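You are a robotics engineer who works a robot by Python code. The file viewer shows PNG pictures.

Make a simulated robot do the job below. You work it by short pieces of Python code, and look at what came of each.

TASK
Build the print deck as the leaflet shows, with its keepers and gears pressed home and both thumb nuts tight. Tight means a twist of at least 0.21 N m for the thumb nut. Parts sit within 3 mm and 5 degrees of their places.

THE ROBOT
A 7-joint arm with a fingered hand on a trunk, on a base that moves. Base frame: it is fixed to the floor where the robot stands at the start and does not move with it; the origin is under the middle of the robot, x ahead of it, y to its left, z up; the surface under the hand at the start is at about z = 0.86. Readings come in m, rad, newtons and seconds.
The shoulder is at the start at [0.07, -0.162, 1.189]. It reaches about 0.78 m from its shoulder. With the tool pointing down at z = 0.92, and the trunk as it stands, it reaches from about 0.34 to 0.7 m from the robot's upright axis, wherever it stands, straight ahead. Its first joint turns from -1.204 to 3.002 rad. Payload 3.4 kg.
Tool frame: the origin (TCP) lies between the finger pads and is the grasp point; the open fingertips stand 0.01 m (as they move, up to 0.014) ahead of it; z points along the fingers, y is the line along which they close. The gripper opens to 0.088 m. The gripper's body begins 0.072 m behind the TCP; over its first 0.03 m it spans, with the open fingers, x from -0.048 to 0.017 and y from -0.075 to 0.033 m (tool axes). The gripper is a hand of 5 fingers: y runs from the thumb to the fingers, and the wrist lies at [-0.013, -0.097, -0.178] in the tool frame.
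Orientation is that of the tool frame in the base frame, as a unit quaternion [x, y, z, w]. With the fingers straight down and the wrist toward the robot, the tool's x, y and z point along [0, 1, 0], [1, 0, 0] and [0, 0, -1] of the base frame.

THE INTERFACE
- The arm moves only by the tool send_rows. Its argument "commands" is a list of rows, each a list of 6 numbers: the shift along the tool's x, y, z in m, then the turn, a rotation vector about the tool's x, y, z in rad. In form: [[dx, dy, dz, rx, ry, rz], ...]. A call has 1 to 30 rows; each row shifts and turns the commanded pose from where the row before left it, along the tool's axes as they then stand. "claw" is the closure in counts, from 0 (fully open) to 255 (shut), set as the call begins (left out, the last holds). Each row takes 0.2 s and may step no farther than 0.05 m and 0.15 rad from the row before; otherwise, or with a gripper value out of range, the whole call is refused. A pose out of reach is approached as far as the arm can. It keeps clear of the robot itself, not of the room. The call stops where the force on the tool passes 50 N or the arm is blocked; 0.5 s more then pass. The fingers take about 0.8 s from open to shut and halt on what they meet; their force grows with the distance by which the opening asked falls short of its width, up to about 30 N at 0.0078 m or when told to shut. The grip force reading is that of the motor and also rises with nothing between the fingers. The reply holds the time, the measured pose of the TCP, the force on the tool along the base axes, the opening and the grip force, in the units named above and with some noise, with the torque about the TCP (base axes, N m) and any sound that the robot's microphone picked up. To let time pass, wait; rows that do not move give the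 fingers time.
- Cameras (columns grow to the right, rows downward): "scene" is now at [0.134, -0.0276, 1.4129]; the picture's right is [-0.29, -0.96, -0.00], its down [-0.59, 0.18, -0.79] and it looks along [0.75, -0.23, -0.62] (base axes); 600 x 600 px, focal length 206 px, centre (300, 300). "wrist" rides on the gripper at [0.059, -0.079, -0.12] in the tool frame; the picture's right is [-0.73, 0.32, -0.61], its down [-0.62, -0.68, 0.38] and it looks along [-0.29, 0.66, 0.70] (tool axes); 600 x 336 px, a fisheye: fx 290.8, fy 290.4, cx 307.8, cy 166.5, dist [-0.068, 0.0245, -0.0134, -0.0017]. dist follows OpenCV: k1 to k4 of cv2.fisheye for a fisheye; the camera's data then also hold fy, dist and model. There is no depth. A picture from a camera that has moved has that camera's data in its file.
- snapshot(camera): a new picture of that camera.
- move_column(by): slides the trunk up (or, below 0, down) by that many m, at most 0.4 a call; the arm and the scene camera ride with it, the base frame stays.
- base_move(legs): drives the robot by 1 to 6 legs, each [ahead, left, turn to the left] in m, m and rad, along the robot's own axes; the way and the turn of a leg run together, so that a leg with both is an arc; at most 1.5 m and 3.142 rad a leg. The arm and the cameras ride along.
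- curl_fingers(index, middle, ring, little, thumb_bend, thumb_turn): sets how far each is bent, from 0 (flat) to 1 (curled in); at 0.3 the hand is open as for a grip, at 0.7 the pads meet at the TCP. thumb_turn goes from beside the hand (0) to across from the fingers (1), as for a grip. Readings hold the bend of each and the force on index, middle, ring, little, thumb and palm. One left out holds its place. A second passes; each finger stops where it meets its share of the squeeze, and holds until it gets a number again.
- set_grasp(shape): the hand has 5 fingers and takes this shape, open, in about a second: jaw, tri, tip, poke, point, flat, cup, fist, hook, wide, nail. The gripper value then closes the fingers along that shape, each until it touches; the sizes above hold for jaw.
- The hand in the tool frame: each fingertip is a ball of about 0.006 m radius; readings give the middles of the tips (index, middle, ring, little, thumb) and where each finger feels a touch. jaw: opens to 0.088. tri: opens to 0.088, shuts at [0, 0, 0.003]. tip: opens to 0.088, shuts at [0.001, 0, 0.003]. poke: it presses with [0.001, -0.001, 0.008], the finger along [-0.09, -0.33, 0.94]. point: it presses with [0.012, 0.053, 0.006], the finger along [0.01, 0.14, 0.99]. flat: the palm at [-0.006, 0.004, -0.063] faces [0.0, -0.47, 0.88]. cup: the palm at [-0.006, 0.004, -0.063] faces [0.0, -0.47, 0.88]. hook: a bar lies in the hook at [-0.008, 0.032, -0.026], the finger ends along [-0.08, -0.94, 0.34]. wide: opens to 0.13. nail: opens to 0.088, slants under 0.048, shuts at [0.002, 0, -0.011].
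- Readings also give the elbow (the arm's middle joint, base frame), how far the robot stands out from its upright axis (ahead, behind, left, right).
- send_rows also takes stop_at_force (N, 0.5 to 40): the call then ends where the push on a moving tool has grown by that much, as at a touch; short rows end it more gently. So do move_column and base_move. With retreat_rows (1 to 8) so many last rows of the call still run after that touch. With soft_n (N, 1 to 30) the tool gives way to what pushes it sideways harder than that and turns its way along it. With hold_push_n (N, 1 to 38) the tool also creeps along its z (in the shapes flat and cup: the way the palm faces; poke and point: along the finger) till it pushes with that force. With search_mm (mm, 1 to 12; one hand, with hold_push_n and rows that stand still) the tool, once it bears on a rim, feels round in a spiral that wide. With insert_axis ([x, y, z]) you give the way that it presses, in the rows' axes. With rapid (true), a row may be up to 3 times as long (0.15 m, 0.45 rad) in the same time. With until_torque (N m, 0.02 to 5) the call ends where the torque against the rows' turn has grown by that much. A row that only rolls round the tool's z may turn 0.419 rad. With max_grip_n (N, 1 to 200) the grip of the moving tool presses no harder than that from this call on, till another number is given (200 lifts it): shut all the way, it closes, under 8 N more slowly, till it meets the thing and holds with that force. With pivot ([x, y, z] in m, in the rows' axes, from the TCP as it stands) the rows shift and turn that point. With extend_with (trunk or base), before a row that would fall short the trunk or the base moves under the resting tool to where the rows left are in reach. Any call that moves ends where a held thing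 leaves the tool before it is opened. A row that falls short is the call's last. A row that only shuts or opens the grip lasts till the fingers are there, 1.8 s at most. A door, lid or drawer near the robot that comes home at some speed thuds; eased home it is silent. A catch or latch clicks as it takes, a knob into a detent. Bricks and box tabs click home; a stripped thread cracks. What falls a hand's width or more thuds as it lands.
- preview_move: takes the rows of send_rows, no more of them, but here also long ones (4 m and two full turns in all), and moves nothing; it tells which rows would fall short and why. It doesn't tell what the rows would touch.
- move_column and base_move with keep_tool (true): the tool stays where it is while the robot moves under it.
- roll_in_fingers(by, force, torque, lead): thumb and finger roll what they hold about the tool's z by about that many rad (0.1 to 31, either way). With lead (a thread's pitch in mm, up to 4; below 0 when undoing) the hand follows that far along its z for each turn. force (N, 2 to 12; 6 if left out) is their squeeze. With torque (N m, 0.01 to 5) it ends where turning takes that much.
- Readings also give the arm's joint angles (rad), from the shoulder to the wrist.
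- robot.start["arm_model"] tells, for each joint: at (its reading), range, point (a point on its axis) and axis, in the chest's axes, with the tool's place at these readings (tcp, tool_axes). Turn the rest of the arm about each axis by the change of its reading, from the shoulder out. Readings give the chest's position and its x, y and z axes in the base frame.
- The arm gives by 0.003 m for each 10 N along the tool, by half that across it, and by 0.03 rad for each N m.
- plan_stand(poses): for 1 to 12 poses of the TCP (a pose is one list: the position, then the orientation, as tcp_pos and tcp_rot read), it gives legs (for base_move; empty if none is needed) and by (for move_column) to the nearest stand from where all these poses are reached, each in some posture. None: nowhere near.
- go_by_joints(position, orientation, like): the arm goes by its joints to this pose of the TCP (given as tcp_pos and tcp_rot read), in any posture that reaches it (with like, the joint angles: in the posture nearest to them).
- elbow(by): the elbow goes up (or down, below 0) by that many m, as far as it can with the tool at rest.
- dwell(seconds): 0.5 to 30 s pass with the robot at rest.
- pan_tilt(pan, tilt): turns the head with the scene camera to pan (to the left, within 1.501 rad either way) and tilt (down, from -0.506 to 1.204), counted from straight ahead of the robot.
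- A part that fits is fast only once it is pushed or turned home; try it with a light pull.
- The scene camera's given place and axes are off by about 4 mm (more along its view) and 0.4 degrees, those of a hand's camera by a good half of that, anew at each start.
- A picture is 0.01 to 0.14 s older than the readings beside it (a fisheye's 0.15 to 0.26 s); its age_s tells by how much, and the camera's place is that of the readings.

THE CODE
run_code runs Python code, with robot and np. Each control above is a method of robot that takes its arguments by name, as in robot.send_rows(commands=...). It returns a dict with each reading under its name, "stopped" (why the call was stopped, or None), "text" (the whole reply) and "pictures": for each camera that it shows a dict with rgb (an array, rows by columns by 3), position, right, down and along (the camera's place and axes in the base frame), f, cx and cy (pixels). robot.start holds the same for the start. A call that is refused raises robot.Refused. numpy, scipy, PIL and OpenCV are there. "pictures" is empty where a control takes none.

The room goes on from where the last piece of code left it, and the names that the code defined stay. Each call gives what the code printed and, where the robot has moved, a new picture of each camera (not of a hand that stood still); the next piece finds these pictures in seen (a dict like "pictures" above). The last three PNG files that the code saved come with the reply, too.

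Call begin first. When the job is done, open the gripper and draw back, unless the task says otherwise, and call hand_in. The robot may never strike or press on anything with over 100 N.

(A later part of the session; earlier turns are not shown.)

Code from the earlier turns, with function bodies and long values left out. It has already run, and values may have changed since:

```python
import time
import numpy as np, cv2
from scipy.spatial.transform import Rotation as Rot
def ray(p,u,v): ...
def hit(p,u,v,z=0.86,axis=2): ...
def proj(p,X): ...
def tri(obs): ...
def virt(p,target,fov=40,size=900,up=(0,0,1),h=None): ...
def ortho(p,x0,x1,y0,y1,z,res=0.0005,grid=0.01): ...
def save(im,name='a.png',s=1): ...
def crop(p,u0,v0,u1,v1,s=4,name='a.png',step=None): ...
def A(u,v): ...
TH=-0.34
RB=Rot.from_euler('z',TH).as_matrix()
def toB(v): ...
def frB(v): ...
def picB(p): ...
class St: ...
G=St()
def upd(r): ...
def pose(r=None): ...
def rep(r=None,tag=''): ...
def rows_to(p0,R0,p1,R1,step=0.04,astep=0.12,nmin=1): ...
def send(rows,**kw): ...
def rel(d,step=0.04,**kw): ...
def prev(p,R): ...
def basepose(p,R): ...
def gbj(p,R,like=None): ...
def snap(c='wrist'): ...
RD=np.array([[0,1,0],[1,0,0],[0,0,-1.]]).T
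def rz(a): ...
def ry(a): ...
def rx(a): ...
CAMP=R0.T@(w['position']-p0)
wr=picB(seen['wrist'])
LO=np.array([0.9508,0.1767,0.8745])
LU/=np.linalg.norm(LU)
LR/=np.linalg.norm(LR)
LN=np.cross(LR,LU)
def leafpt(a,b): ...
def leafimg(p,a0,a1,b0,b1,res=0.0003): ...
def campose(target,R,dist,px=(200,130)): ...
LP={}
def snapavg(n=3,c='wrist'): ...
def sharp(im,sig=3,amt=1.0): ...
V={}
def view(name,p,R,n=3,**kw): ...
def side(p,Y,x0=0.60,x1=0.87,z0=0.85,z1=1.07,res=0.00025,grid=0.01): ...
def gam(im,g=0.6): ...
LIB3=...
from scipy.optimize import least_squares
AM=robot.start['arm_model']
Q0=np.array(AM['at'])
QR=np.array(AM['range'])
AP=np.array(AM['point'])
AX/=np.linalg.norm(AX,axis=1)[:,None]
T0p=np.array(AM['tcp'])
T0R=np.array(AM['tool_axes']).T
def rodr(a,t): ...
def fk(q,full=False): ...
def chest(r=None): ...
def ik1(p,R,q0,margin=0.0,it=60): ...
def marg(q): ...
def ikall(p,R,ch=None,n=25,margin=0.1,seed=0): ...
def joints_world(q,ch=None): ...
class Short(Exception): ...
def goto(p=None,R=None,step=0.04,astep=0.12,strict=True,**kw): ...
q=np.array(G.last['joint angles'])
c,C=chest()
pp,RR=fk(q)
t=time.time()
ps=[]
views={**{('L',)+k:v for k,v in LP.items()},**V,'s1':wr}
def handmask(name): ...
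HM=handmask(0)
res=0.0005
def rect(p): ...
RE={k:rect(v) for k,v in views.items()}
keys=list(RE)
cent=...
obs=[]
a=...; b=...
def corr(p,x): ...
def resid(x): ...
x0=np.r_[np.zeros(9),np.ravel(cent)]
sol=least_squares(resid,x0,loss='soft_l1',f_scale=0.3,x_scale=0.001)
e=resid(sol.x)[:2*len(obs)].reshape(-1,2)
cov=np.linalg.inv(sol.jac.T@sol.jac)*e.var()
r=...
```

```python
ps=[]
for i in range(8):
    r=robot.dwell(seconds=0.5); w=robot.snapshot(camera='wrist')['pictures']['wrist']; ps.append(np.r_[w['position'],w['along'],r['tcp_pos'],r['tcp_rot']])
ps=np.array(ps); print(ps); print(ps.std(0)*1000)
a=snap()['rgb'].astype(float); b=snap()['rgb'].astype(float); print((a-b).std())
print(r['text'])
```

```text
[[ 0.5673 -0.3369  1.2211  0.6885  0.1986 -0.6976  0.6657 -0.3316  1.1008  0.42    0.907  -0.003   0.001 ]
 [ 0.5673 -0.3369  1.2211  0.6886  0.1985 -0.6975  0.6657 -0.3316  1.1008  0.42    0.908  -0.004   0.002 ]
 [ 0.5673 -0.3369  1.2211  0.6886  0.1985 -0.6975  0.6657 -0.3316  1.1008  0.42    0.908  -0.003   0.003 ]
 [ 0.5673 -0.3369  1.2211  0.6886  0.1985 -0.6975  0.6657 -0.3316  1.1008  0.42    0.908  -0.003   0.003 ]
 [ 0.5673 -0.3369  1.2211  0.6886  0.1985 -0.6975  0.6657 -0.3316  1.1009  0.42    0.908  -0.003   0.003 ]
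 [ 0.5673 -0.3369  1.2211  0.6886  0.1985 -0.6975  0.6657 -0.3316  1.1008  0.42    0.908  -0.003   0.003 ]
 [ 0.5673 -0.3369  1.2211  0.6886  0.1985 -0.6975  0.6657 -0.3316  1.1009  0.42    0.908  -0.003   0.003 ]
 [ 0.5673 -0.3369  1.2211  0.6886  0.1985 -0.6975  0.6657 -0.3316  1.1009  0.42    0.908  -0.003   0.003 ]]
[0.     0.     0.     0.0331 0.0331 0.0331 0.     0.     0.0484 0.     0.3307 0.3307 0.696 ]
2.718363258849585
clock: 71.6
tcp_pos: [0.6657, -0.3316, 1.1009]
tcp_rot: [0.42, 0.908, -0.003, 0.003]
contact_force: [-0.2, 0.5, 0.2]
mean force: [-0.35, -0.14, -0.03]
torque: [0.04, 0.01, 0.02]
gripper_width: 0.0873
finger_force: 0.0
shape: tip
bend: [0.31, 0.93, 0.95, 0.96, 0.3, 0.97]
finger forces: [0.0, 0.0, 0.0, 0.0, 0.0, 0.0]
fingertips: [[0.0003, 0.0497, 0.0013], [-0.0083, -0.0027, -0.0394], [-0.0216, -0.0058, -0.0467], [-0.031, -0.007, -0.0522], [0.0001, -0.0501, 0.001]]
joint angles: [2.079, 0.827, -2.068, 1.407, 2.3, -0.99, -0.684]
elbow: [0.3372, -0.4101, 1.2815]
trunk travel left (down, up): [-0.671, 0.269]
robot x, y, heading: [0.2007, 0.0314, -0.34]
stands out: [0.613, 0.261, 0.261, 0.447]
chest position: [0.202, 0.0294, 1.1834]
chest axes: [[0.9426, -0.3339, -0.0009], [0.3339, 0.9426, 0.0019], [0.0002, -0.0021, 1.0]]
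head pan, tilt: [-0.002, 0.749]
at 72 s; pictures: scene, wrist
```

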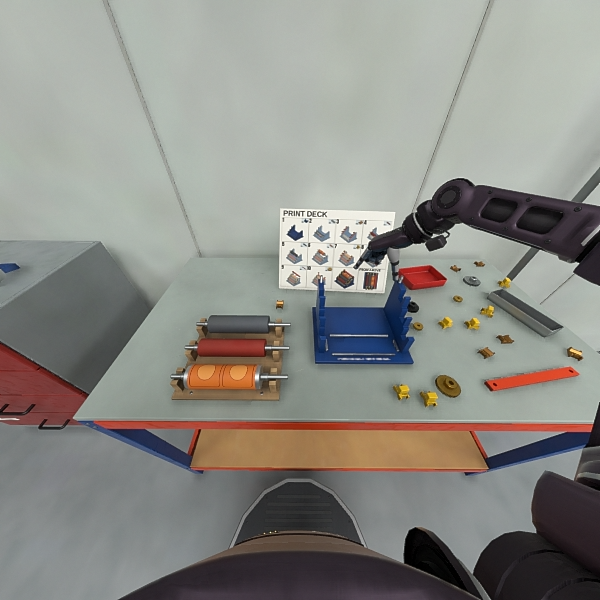

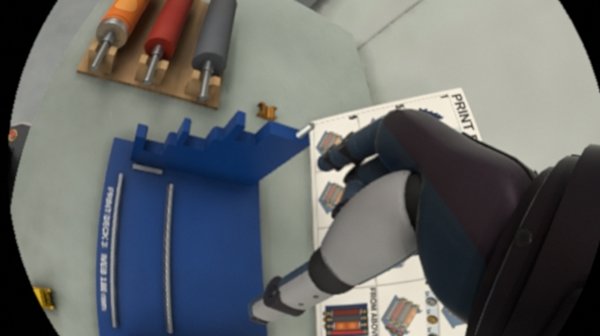

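```python
LIB4=r'''
def ikm(p,R,q0,it=40):
    """IK in chest frame, pushing joints off their limits; returns q, margin"""
    q=np.array(q0,float)
    for k in range(it):
        pp,RR,pts,axs=fk(q,True)
        M=R@RR.T; v=np.array([M[2,1]-M[1,2],M[0,2]-M[2,0],M[1,0]-M[0,1]])/2; s=np.linalg.norm(v); ang=np.arctan2(s,(np.trace(M)-1)/2)
        e=np.r_[p-pp,0.2*v*(ang/s if s>1e-9 else 1)]
        J=np.vstack([np.cross(axs,pp-pts).T,0.2*axs.T]); Jp=J.T@np.linalg.inv(J@J.T+2e-5*np.eye(6))
        g=np.exp(-(q-QR[:,0])*5)-np.exp(-(QR[:,1]-q)*5); g=g/(np.abs(g).sum()+0.05)
        dq=Jp@e+(np.eye(7)-Jp@J)@g*(0.35 if k<it-8 else 0)
        dq*=min(1,0.4/(np.abs(dq).max()+1e-9)); q=q+dq
    if np.linalg.norm(e)>1e-3: return q,-1
    return q,marg(q).min()
QH=np.array([2.3,0.75,-2.0,1.7,1.8,-1.1,0.8])
'''
open('lib4.py','w').write(LIB4); exec(LIB4)
t=time.time()
for yaw in (-30,0,45,90):
  print('yaw',yaw,' cols dy=-0.35,-0.16,0.0 x dx=.35,.42,.49,.56,.63')
  for dz in (-0.2,-0.3,-0.4,-0.5):
    s=''
    for dy in (-0.35,-0.16,0.0):
        for dx in (0.35,0.42,0.49,0.56,0.63):
            q,m=ikm(np.array([dx,dy,dz]),rz(yaw)@RD,QH); s+=' %5.2f'%m
        s+=' |'
    print(dz,s)
print(time.time()-t)
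```

```text
yaw -30  cols dy=-0.35,-0.16,0.0 x dx=.35,.42,.49,.56,.63
-0.2   0.04  0.10  0.22  0.33  0.42 | -0.15  0.11  0.17  0.24  0.30 |  0.16  0.25  0.24  0.24  0.24 |
-0.3   0.15  0.30  0.36  0.45  0.54 | -0.10  0.04  0.16  0.26  0.35 |  0.02  0.14  0.19  0.23  0.27 |
-0.4   0.39  0.44  0.50  0.59  0.70 | -0.13  0.04  0.18  0.31  0.44 | -0.05  0.06  0.15  0.23  0.33 |
-0.5   0.51  0.58  0.67  0.80 -1.00 | -0.04  0.12  0.28  0.44  0.30 | -0.06  0.06  0.18  0.34 -1.00 |
yaw 0  cols dy=-0.35,-0.16,0.0 x dx=.35,.42,.49,.56,.63
-0.2   0.16  0.37  0.49  0.55  0.59 | -0.19  0.08  0.33  0.43  0.50 |  0.01  0.24  0.34  0.39  0.44 |
-0.3   0.26  0.46  0.70  0.72  0.74 | -0.05  0.19  0.37  0.48  0.58 |  0.07  0.18  0.28  0.38  0.48 |
-0.4   0.49  0.68  0.89  0.90  0.70 |  0.16  0.31  0.45  0.58  0.70 | -0.03  0.13  0.28  0.42  0.54 |
-0.5   0.82  1.02  1.08  0.26 -1.00 |  0.37  0.48  0.61  0.76  0.50 |  0.02  0.21  0.39  0.57 -1.00 |
yaw 45  cols dy=-0.35,-0.16,0.0 x dx=.35,.42,.49,.56,.63
-0.2   0.47  0.46  0.46  0.42  0.21 |  0.00  0.27  0.57  0.63  0.58 |  0.01  0.28  0.57  0.65  0.63 |
-0.3   0.56  0.74  0.64  0.53 -1.00 |  0.12  0.37  0.66  0.75  0.68 |  0.12  0.37  0.64  0.71  0.72 |
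-0.4   0.69  0.85  0.71  0.53 -1.00 |  0.36  0.59  0.87  0.86  0.69 |  0.36  0.59  0.73  0.81  0.58 |
-0.5   0.94  0.94  0.63 -1.00 -1.00 |  0.70  0.92  0.39  0.64 -1.00 |  0.65  0.78  0.82  0.05 -1.00 |
yaw 90  cols dy=-0.35,-0.16,0.0 x dx=.35,.42,.49,.56,.63
-0.2   0.02  0.07  0.01 -1.00 -1.00 |  0.30  0.43  0.37  0.23 -1.00 |  0.26  0.56  0.54  0.39 -1.00 |
-0.3   0.28  0.23  0.11 -1.00 -1.00 |  0.40  0.56  0.47  0.31 -1.00 |  0.36  0.65  0.63  0.47 -1.00 |
-0.4   0.43  0.30  0.07 -1.00 -1.00 |  0.62  0.66  0.53  0.29 -1.00 |  0.58  0.75  0.67  0.47 -1.00 |
-0.5   0.41  0.21 -1.00 -1.00 -1.00 |  0.81  0.67  0.48 -1.00 -1.00 |  0.78  0.21  0.65 -1.00 -1.00 |
4.517775297164917
at 72 s; pictures: none, as the robot has not moved
```

```python
LIB5=r'''
def where():
    x,y,h=G.last['robot x, y, heading']; b=toB([x,y,0]); return b[0],b[1],np.degrees(h-TH),G.last['chest position'][2]
def stand(X=None,Y=None,z=None,hd=None,keep=False):
    x0,y0,h0,z0=where(); kw=dict(keep_tool=True) if keep else {}
    if z is not None and z>z0+0.005:
        r=upd(robot.move_column(by=float(z-z0),**kw))
        if r['stopped']: rep(); raise Short(r['stopped'])
    X=x0 if X is None else X; Y=y0 if Y is None else Y; hd=h0 if hd is None else hd
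    assert X<=0.195
    d=rz(-h0)@np.array([X-x0,Y-y0,0]); legs=[]
    if np.linalg.norm(d)>0.005: legs.append([float(d[0]),float(d[1]),0.])
    if abs(hd-h0)>1: legs.append([0.,0.,float(np.radians(hd-h0))])
    if legs:
        r=upd(robot.base_move(legs=legs,**kw))
        if r['stopped']: rep(); raise Short(r['stopped'])
    if z is not None and z<z0-0.005:
        r=upd(robot.move_column(by=float(z-z0),**kw))
        if r['stopped']: rep(); raise Short(r['stopped'])
def jm():
    q=np.array(G.last['joint angles']); print('q',q,'margin',marg(q).min().round(2),'stand',np.round(where(),3))
'''
open('lib5.py','w').write(LIB5); exec(LIB5)
goto([0.68,-0.12,1.12],RD); jm()
stand(0.06,0.04,1.31); jm(); rep()
goto([0.54,-0.20,1.05],RD); jm()
K1=np.array([0.535,-0.165,0.875])
view('k1',[0.535,-0.21,0.935],RD); jm()
view('k2',[0.555,-0.20,0.935],rz(70)@RD); jm()
view('k3',[0.51,-0.19,0.935],rz(-30)@RD); jm()
save(np.hstack([virt(V[k],K1,24,560)['rgb'] for k in ('k1','k2','k3')]),'a.png')
```

```text
q [ 2.321  1.011 -2.122  2.005  1.415 -1.127  1.016] margin 0.29 stand [0.179 0.097 0.    1.187]
q [ 2.323  1.011 -2.117  2.     1.426 -1.133  1.005] margin 0.28 stand [ 0.055  0.039 -0.286  1.306]
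 t=78 p [ 0.5562 -0.178   1.2435] F [-0.1 -0.6 -0.6] T [ 0.02 -0.02 -0.02] w 0.0873 ff [0.0, 0.1, 0.1, 0.0, 0.0, 0.0] stop: None 
q [ 1.763  1.134 -2.128  2.086  0.778 -0.906  1.297] margin 0.43 stand [ 0.055  0.039 -0.286  1.312]
q [ 1.4    1.038 -2.114  1.883  0.4   -0.752  1.541] margin 0.45 stand [ 0.055  0.039 -0.286  1.316]
q [ 1.265  0.955 -1.812  1.328  2.231 -0.721 -1.295] margin 0.63 stand [ 0.055  0.039 -0.286  1.312]
q [ 1.061  0.967 -1.686  2.014  0.391 -1.37   1.864] margin 0.04 stand [ 0.055  0.039 -0.286  1.312]
at 89 s; pictures: scene, wrist, a.png
```

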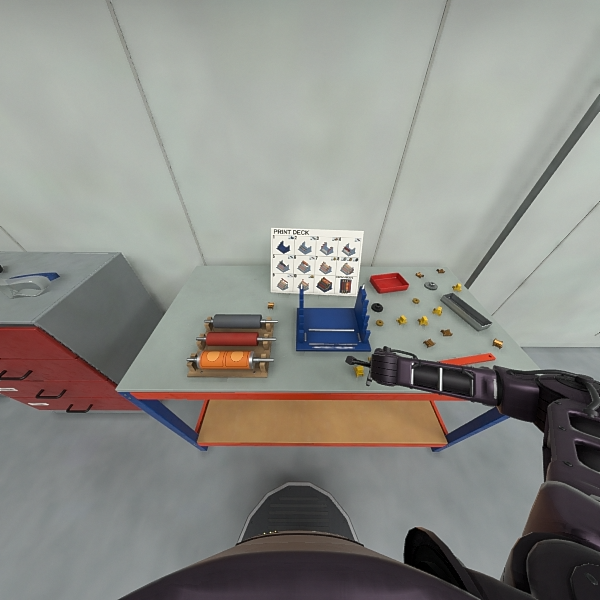

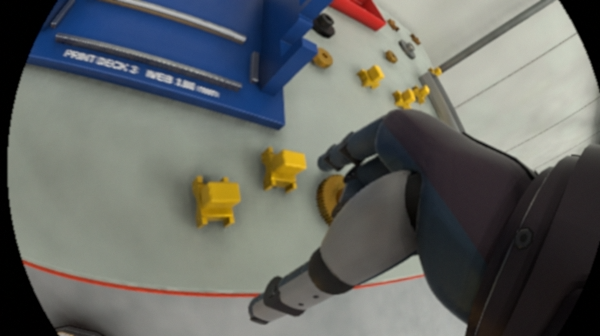

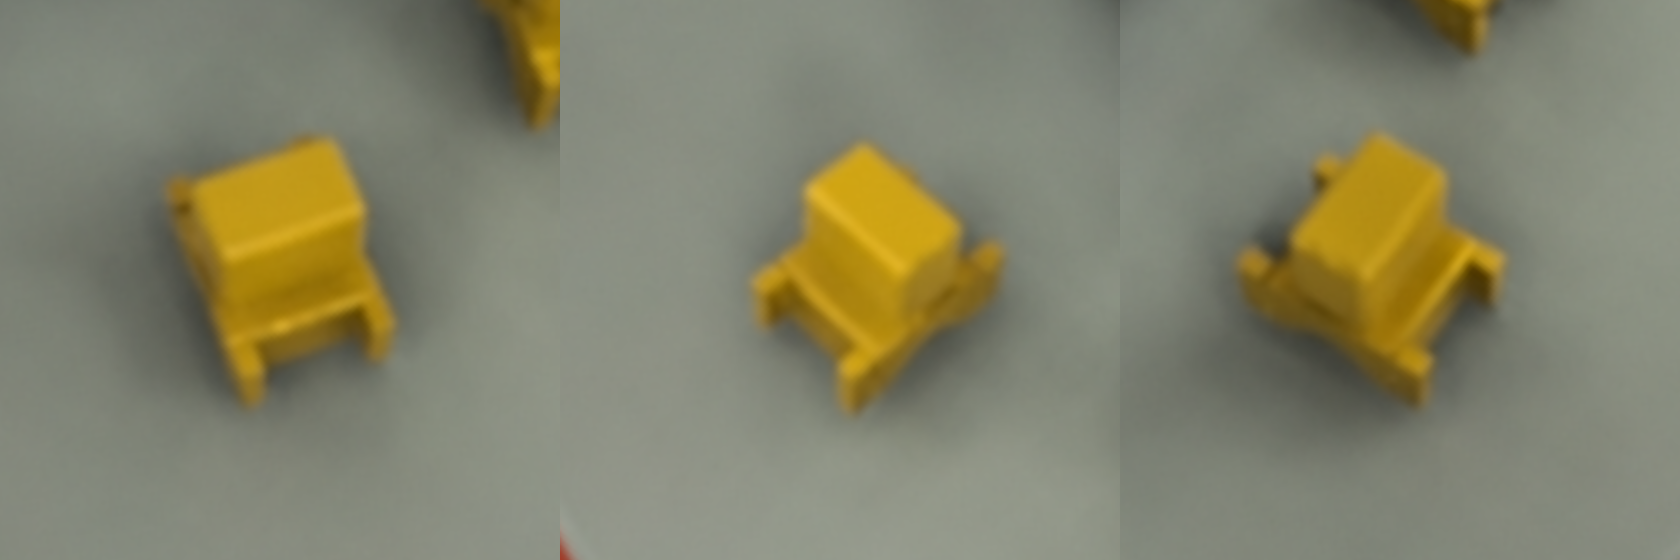

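```python
goto([0.52,-0.20,0.98],RD)
robot.send_rows(commands=[[0]*6]*4,claw=240)
for nm,R,px in (('k4',rz(0)@ry(-40)@RD,(190,260)),('k5',rz(75)@ry(-35)@RD,(190,260))):
    p,d=campose(K1,R,0.17,px); print(p,d,(p+R@CAMP),prev(p,R)[:100])
```

```text
[ 0.5391 -0.1974  0.9351] [ 0.7921 -0.1602 -0.589 ] [ 0.4003 -0.1378  0.9751] every row is in reach
fingertips at the last pose, as now bent (base frame): [[0.451, -0.366, 0.937]
[ 0.5687 -0.1644  0.9345] [ 0.3456  0.6711 -0.6558] [ 0.4762 -0.2791  0.9865] every row is in reach
fingertips at the last pose, as now bent (base frame): [[0.486, -0.336, 0.936]
at 93 s; pictures: scene, wrist
```

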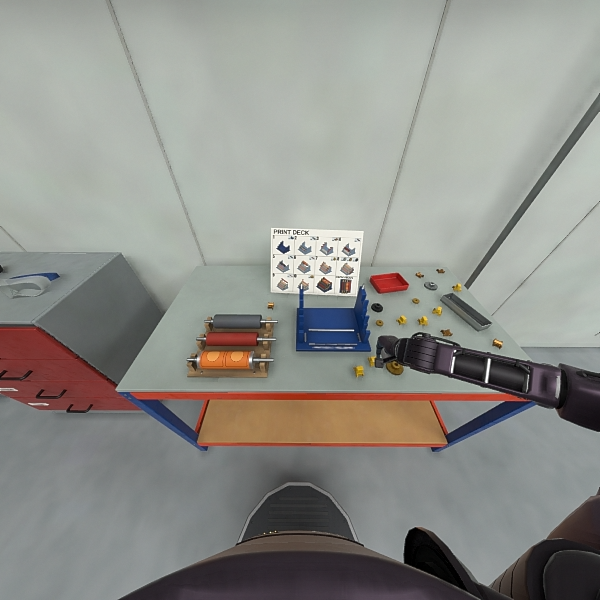

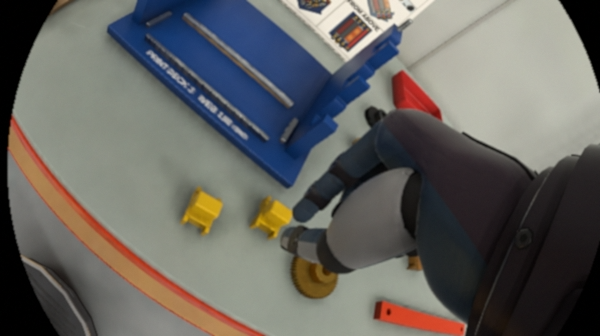

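```python
upd(robot.dwell(seconds=0.5))
R=rz(0)@ry(-40)@RD
goto([0.53,-0.19,0.97],R); view('k4',[0.52,-0.19,0.92],R); jm()
goto([0.53,-0.19,0.97])
R=rz(75)@ry(-35)@RD
goto([0.555,-0.17,0.97],R); view('k5',[0.56,-0.165,0.925],R); jm()
goto([0.555,-0.17,0.97])
R=rz(45)@rx(-20)@ry(-10)@RD
goto([0.555,-0.18,0.97],R); view('k6',[0.555,-0.19,0.925],R); jm()
goto([0.555,-0.18,0.98])
save(np.hstack([virt(V[k],K1,22,560)['rgb'] for k in ('k4','k5','k6')]),'a.png')
save(np.hstack([virt(V[k],[0.555,-0.295,0.87],26,560)['rgb'] for k in ('f3','f2')]),'b.png')
```

```text
q [ 0.677  1.035 -1.716  1.871 -0.909 -1.121  2.183] margin 0.29 stand [ 0.055  0.039 -0.286  1.312]
q [ 0.672  0.742 -0.904  0.853 -0.67   1.225  1.234] margin 0.19 stand [ 0.055  0.039 -0.286  1.313]
q [ 0.304  0.942 -0.675  1.77  -2.337  0.564  2.827] margin 0.17 stand [ 0.055  0.039 -0.286  1.312]
at 108 s; pictures: scene, wrist, a.png, b.png
```

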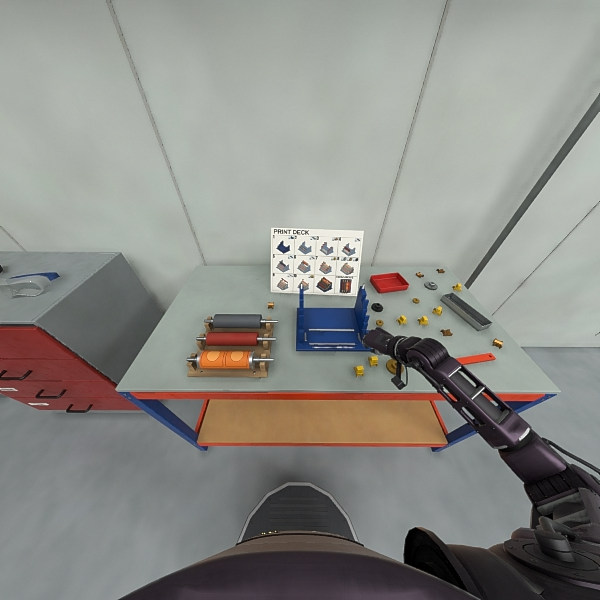

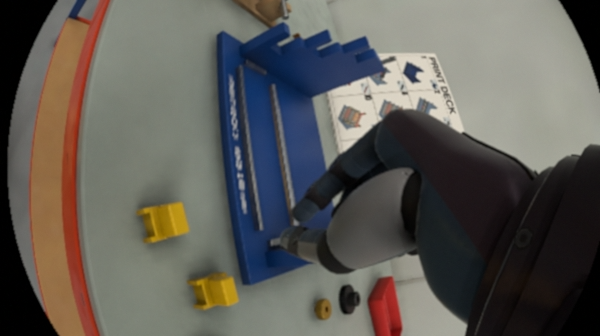

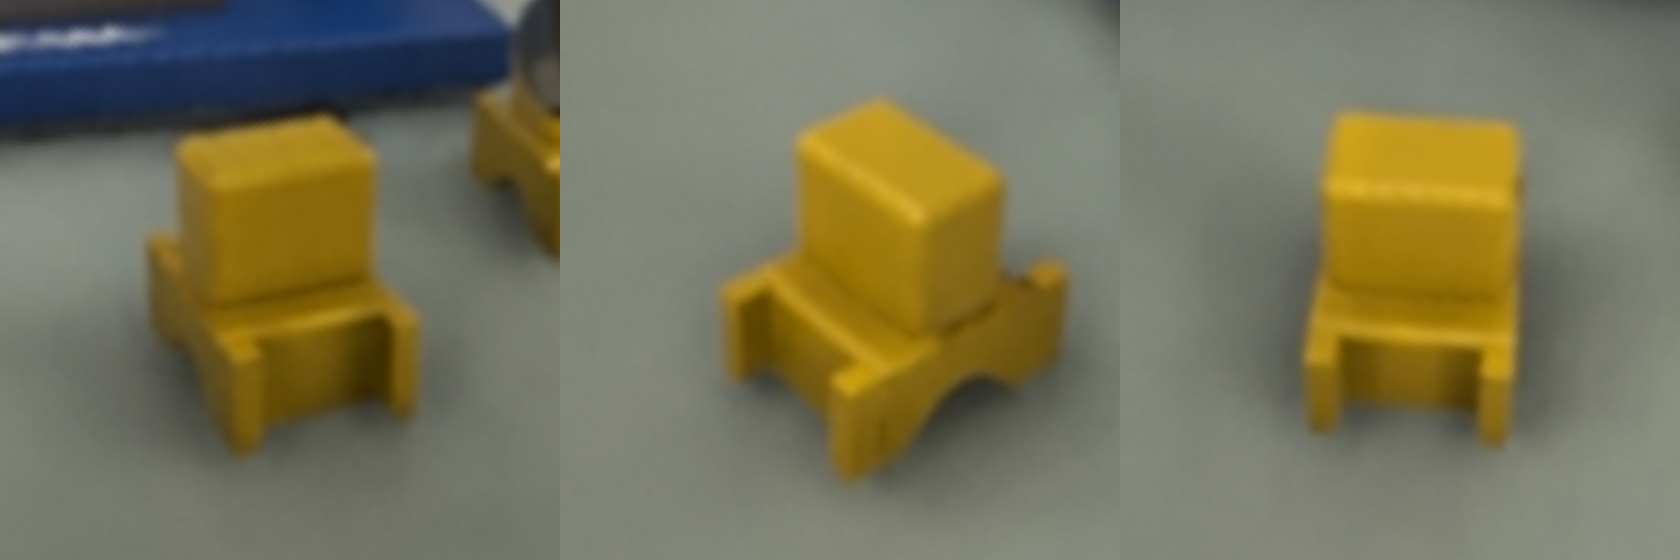

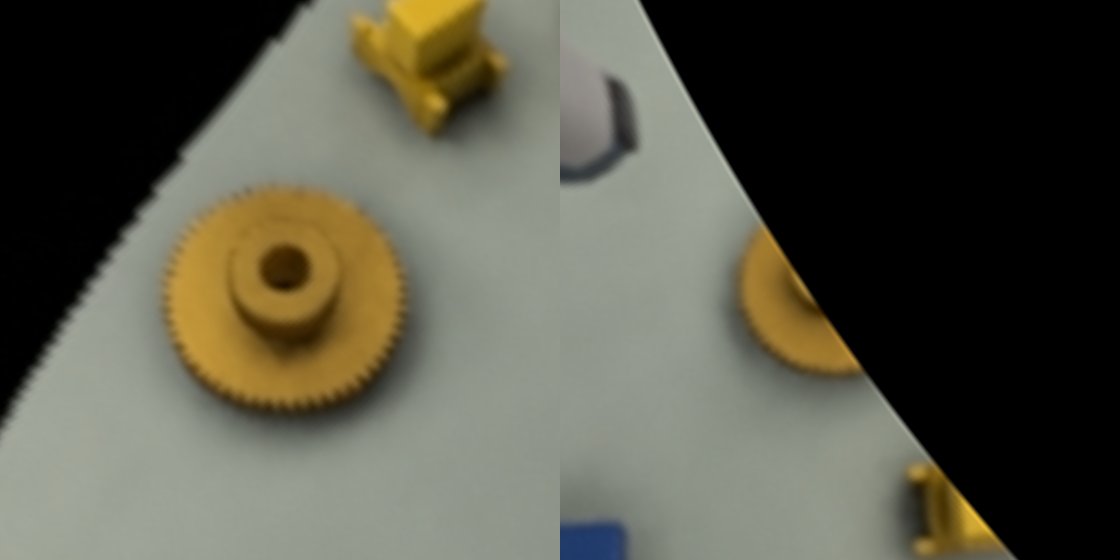

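```python
LIB6=r'''
from scipy.spatial import ConvexHull
def box(a0,a1,b0,b1,z0,z1): return np.array([[a,b,z] for a in (a0,a1) for b in (b0,b1) for z in (z0,z1)],float)
def cyl(r,z0,z1,n=40,c=(0,0)):
    t=np.arange(n)*2*np.pi/n; r=r/np.cos(np.pi/n/1.4)
    return np.vstack([np.c_[c[0]+r*np.cos(t),c[1]+r*np.sin(t),np.full(n,z)] for z in (z0,z1)])
def corr(p,x):
    Rc=np.array([p['right'],p['down'],p['along']]).T; u,_,vt=np.linalg.svd(Rc); Rc=u@vt
    q=dict(p); q['position']=p['position']+Rc@x[:3]; Rn=Rc@Rot.from_rotvec(x[3:6]).as_matrix()
    q['right'],q['down'],q['along']=Rn.T; return q
def camR(p): return np.array([p['right'],p['down'],p['along']]).T
def f_warm(im): im=im.astype(np.float32); return im[...,0]-im[...,2]
def contour(p,X,rad,feat=f_warm,thr=25,size=240,mask=None,near=True):
    """outline rays (camera axes) of the coloured blob near X"""
    dist=np.linalg.norm(np.array(X)-p['position']); fov=2*np.degrees(np.arctan(rad/dist))
    v=virt(p,X,fov,size,up=-p['down']); s=v['f']/p['f']
    m=cv2.GaussianBlur(feat(v['rgb']),(0,0),0.4*s)
    bg=np.median(np.r_[m[0],m[-1],m[:,0],m[:,-1]]); m=m-bg
    k=int(2.2*s)*2+1; mx=cv2.dilate(m,cv2.getStructuringElement(cv2.MORPH_ELLIPSE,(k,k)))
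    b=((m>0.5*mx)&(m>thr*0.5)&(mx>thr))|(m>thr*2.6)
    n,lab,st,ce=cv2.connectedComponentsWithStats(b.astype(np.uint8))
    if n<2: return None,v
    sc=[st[i,4]/(1+(np.hypot(*(ce[i]-size/2))/(size/6))**4) for i in range(1,n)]; i=1+int(np.argmax(sc))
    up=cv2.resize(cv2.GaussianBlur((lab==i).astype(np.float32),(0,0),0.8),None,fx=4,fy=4,interpolation=cv2.INTER_LINEAR)>0.5
    c=max(cv2.findContours(up.astype(np.uint8),cv2.RETR_EXTERNAL,cv2.CHAIN_APPROX_NONE)[0],key=len)[:,0,:].astype(float)
    c=(c[::max(1,len(c)//120)]+0.5)/4-0.5
    c=c[(c.min(1)>1)&(c.max(1)<size-2)]
    D=v['along']+np.outer((c[:,0]-v['cx'])/v['f'],v['right'])+np.outer((c[:,1]-v['cy'])/v['f'],v['down'])
    uv=proj(p,p['position']+D); ok=(uv[:,0]>3)&(uv[:,0]<596)&(uv[:,1]>2)&(uv[:,1]<p['rgb'].shape[0]-3)
    if p.get('model')=='fisheye': ok&=np.hypot(uv[:,0]-307.8,uv[:,1]-166.5)<295
    if mask is not None:
        ii=np.clip(uv.round().astype(int),0,[599,335]); ok&=mask[ii[:,1],ii[:,0]]>0
    D=D[ok]; v['pts']=c[ok]
    return (D/np.linalg.norm(D,axis=1)[:,None])@camR(p),v
def sil_res(p,rays,parts):
    """signed distance (px) from outline rays to the union of convex parts"""
    Rc=camR(p); a=rays.mean(0); a/=np.linalg.norm(a); r=np.cross([0,1,0],a); r/=np.linalg.norm(r); B=np.array([r,np.cross(a,r),a]).T
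    q=rays@B; q=q[:,:2]/q[:,2:]; out=np.full(len(q),1e9)
    for P in parts:
        w=(P-p['position'])@Rc@B; w=w[:,:2]/w[:,2:]
        eq=ConvexHull(w).equations; out=np.minimum(out,(q@eq[:,:2].T+eq[:,2]).max(1))
    return out*p['f']
def place(parts,p,R): return [P@R.T+p for P in parts]
def draw(v,parts,col=(255,0,255),pts=None,s=2):
    im=cv2.resize(v['rgb'],None,fx=s,fy=s,interpolation=cv2.INTER_CUBIC)
    for P in parts:
        w=(proj(v,P)+0.5)*s-0.5; h=w[ConvexHull(w).vertices]
        cv2.polylines(im,[(h*16).astype(np.int32)],True,col,1,cv2.LINE_AA,4)
    if pts is not None:
        for c in pts: cv2.circle(im,tuple(((c+0.5)*s).astype(int).tolist()),1,(0,255,255),-1)
    return im
def keeper(d):
    wa,ea,B,bi,h1,h2,ha,hb,H=d
    return [box(-wa,wa,-B,B,0.004,h1),box(-wa,-0.006,-B,B,0,h1),box(0.006,wa,-B,B,0,h1),box(-ha,ha,-hb,hb,h1,H)]+[box(s*wa,s*ea,t*bi,t*B,0,h2) for s in (1,-1) for t in (1,-1)]
'''
open('lib6.py','w').write(LIB6); exec(LIB6)
HM2=handmask(0); 
K2=np.array([0.52,-0.228,0.875])
ob=[]
for k in ('k1','k2','k3','k4','k5','k6'):
    c,v=contour(V[k],K1,0.035); ob.append((0,k,c,v))
for k in ('k1','k3','k6','f2','f3'):
    c,v=contour(V[k],K2,0.035); ob.append((1,k,c,v))
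for k in ('f2','f3'):
    c,v=contour(V[k],K1,0.035); ob.append((0,k,c,v))
ob=[o for o in ob if o[2] is not None and len(o[2])>40]
KD=np.array([11,16,10,7,14,12,6,9.5,30])*1e-3
def res(x):
    out=[]
    for j,k,c,v in ob:
        P=place(keeper(x[13:]),np.r_[x[7+3*j:9+3*j],x[6]],rz(x[9+3*j]*1000))
        out.append(sil_res(corr(V[k],x[:6]),c,P))
    return np.r_[np.concatenate(out),x[:3]/0.003,x[3:6]/0.004]
x0=np.r_[np.zeros(6),0.86,0.535,-0.165,0.008,0.52,-0.228,-0.008,KD]
s=least_squares(res,x0,loss='soft_l1',f_scale=2,x_scale=0.001,diff_step=None,max_nfev=30)
s=least_squares(res,s.x,loss='cauchy',f_scale=0.6,x_scale=0.001,max_nfev=30)
x=s.x; print(x[:6]*1000,x[6:13],x[13:]*1000,np.median(np.abs(s.fun)))
ims=[]
for j,k,c,v in ob:
    pc=corr(V[k],x[:6]); vv=virt(pc,(K1,K2)[j],2*np.degrees(np.arctan(0.035/np.linalg.norm(K1-pc['position']))),150,up=-pc['down'])
    ims.append(draw(vv,place(keeper(x[13:]),np.r_[x[7+3*j:9+3*j],x[6]],rz(x[9+3*j]*1000)),pts=proj(vv,pc['position']+c@camR(pc).T)))
def sheet(ims,n=5):
    ims=list(ims)+[np.zeros_like(ims[0])]*(-len(ims)%n); return np.vstack([np.hstack(ims[i:i+n]) for i in range(0,len(ims),n)])
save(sheet(ims),'a.png')
```

```text
[-2.3329  0.5378  3.056   4.6061  3.0566 -4.3584] [ 0.8594  0.5416 -0.165   0.0093  0.5386 -0.2257  0.0125] [12.6177 16.693  11.6878  9.1073 14.4009 47.9339  6.8914 -0.0028 49.4263] 0.8103288937347977
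at 108 s; pictures: a.png
```

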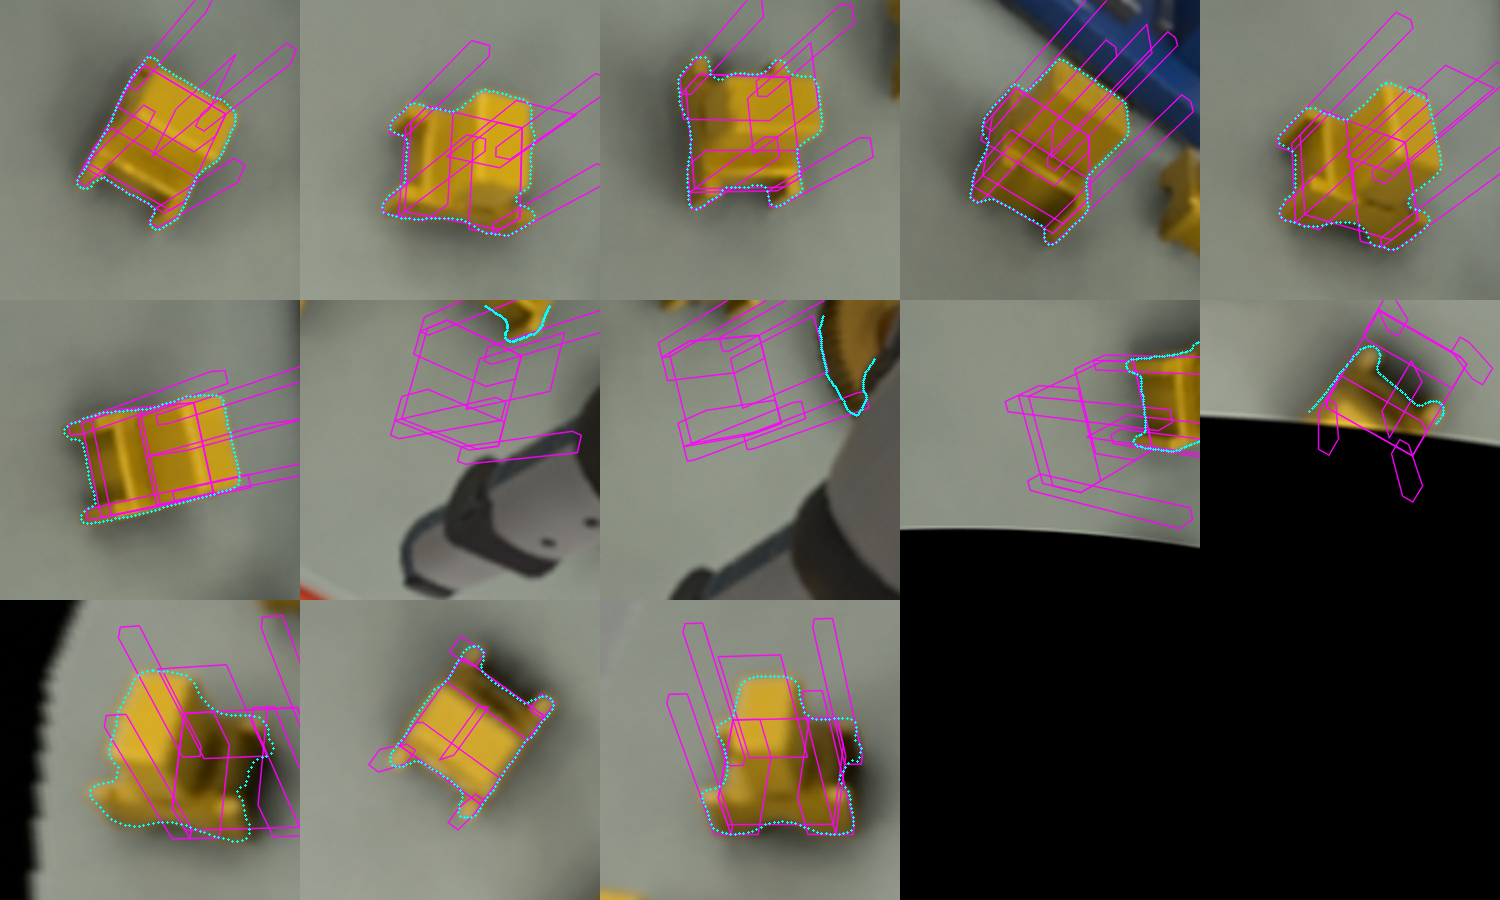

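```python
ims=[ortho(V[k],0.48,0.64,-0.34,-0.12,0.875,0.0005,0.02) for k in ('f2','f3','k1','k2','k3','k6')]
save(sheet(ims,3),'a.png')
sc=snap('scene'); save(ortho(sc,0.42,1.15,-0.9,0.1,0.87,0.001,0.05),'b.png')
```

```text
at 108 s; pictures: a.png, b.png
```

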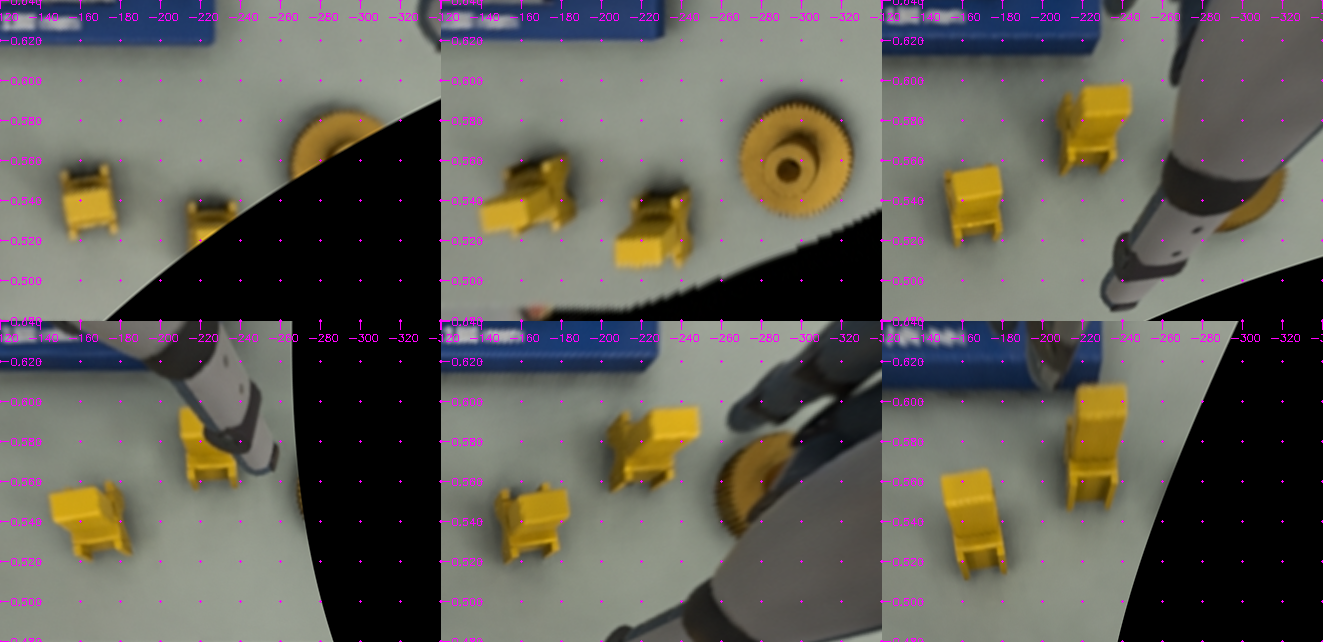

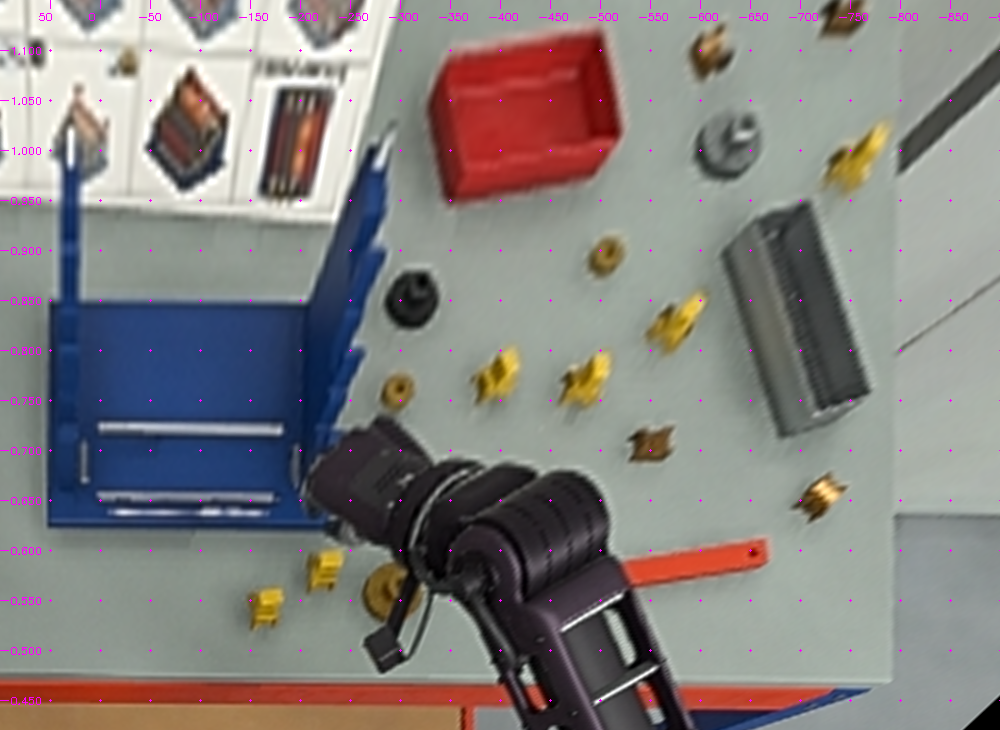

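```python
K2=np.array([0.576,-0.223,0.875]); K1=np.array([0.54,-0.165,0.875]); K2o=np.array([0.524,-0.227,0.875])
KK=[K1,K2]
ob=[]
for j,ks in ((0,('k1','k2','k3','k4','k5','k6','f2','f3')),(1,('k1','k3','k6'))):
    for k in ks:
        c,v=contour(V[k],KK[j],0.035); ob.append((j,k,c,v))
KD=np.array([11.5,16.5,11,8,14,12,6.5,10,30])*1e-3
def res(x):
    out=[]
    for j,k,c,v in ob:
        P=place(keeper(x[13:]),np.r_[x[7+3*j:9+3*j],x[6]],rz(x[9+3*j]*1000))
        out.append(sil_res(corr(V[k],x[:6]),c,P))
    return np.r_[np.concatenate(out),x[:3]/0.003,x[3:6]/0.004,(x[13:]-KD)/0.002]
x0=np.r_[np.zeros(6),0.86,0.541,-0.165,0.009,0.576,-0.223,0.005,KD]
s=least_squares(lambda y:res(np.r_[y,KD]),x0[:13],loss='soft_l1',f_scale=1,x_scale=0.001,max_nfev=30)
s=least_squares(res,np.r_[s.x,KD],loss='cauchy',f_scale=0.8,x_scale=0.001,max_nfev=30)
x=s.x; print(x[:6]*1000,x[6:13],x[13:]*1000,np.median(np.abs(s.fun)))
ims=[]
for j,k,c,v in ob:
    pc=corr(V[k],x[:6]); vv=virt(pc,KK[j],2*np.degrees(np.arctan(0.03/np.linalg.norm(KK[j]-pc['position']))),150,up=-pc['down'])
    ims.append(draw(vv,place(keeper(x[13:]),np.r_[x[7+3*j:9+3*j],x[6]],rz(x[9+3*j]*1000)),pts=proj(vv,pc['position']+c@camR(pc).T)))
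save(sheet(ims,4),'a.png')
```

```text
[-1.4824  0.0591  3.1431  2.5454  1.9301 -5.2911] [ 0.8599  0.5416 -0.1654  0.0096  0.5791 -0.2241  0.0034] [12.399  16.8043 11.7582  8.8018 13.7441 13.857   6.1544 10.5667 30.8366] 0.37253601436692035
at 108 s; pictures: a.png
```

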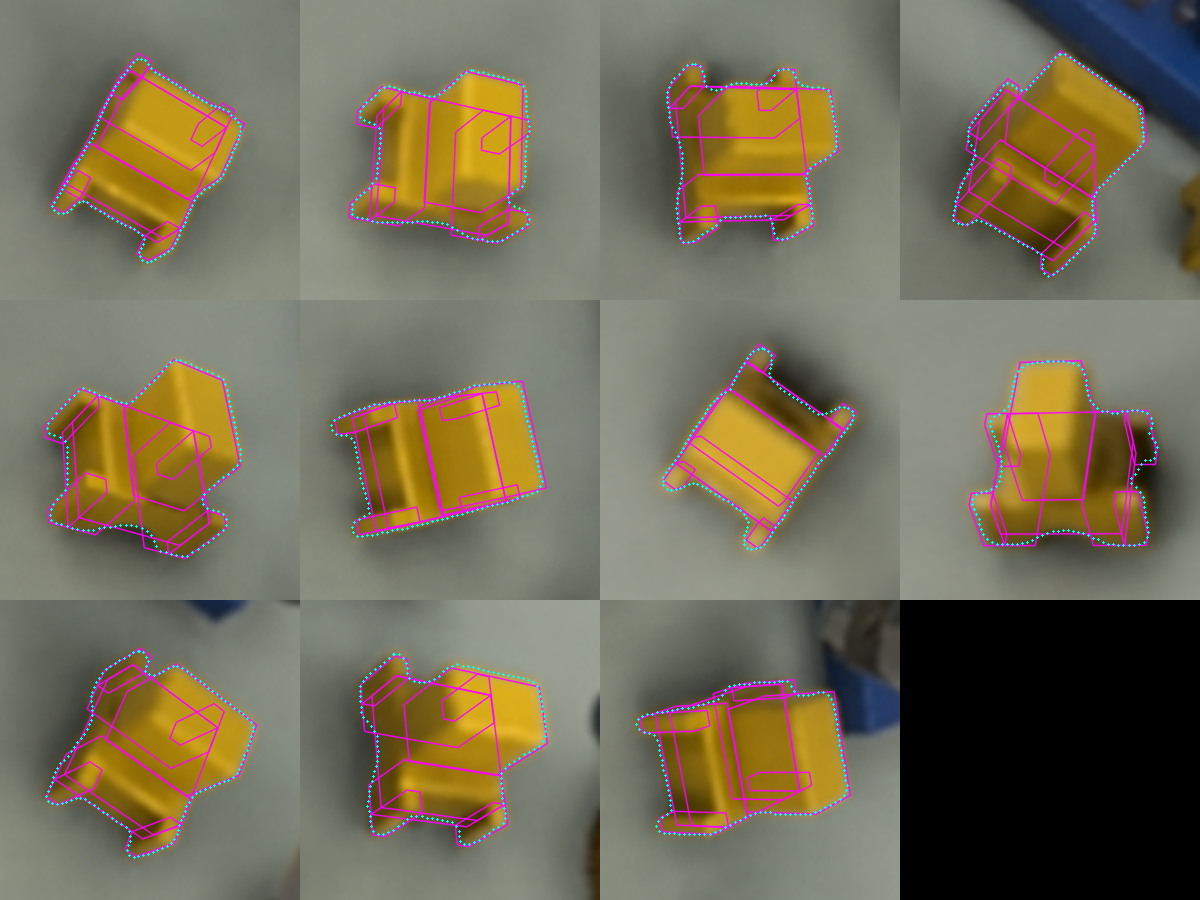

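```python
XC=x[:6].copy(); KD=x[13:].copy(); KPOSE={1:x[7:10].copy(),2:x[10:13].copy()}
def C(k): return corr(V[k] if isinstance(k,str) else k,XC)
save(sharp(gam(side(C('f3'),-0.215,0.62,0.85,0.86,1.06,0.0002),0.5),6),'a.png')
save(sharp(gam(side(C('f5'),0.022,0.62,0.85,0.86,1.06,0.0002),0.5),6),'b.png')
save(gam(ortho(C('f1'),0.60,0.87,-0.25,0.07,0.872,0.0003,0.01)),'c.png')
```

```text
at 108 s; pictures: a.png, b.png, c.png
```

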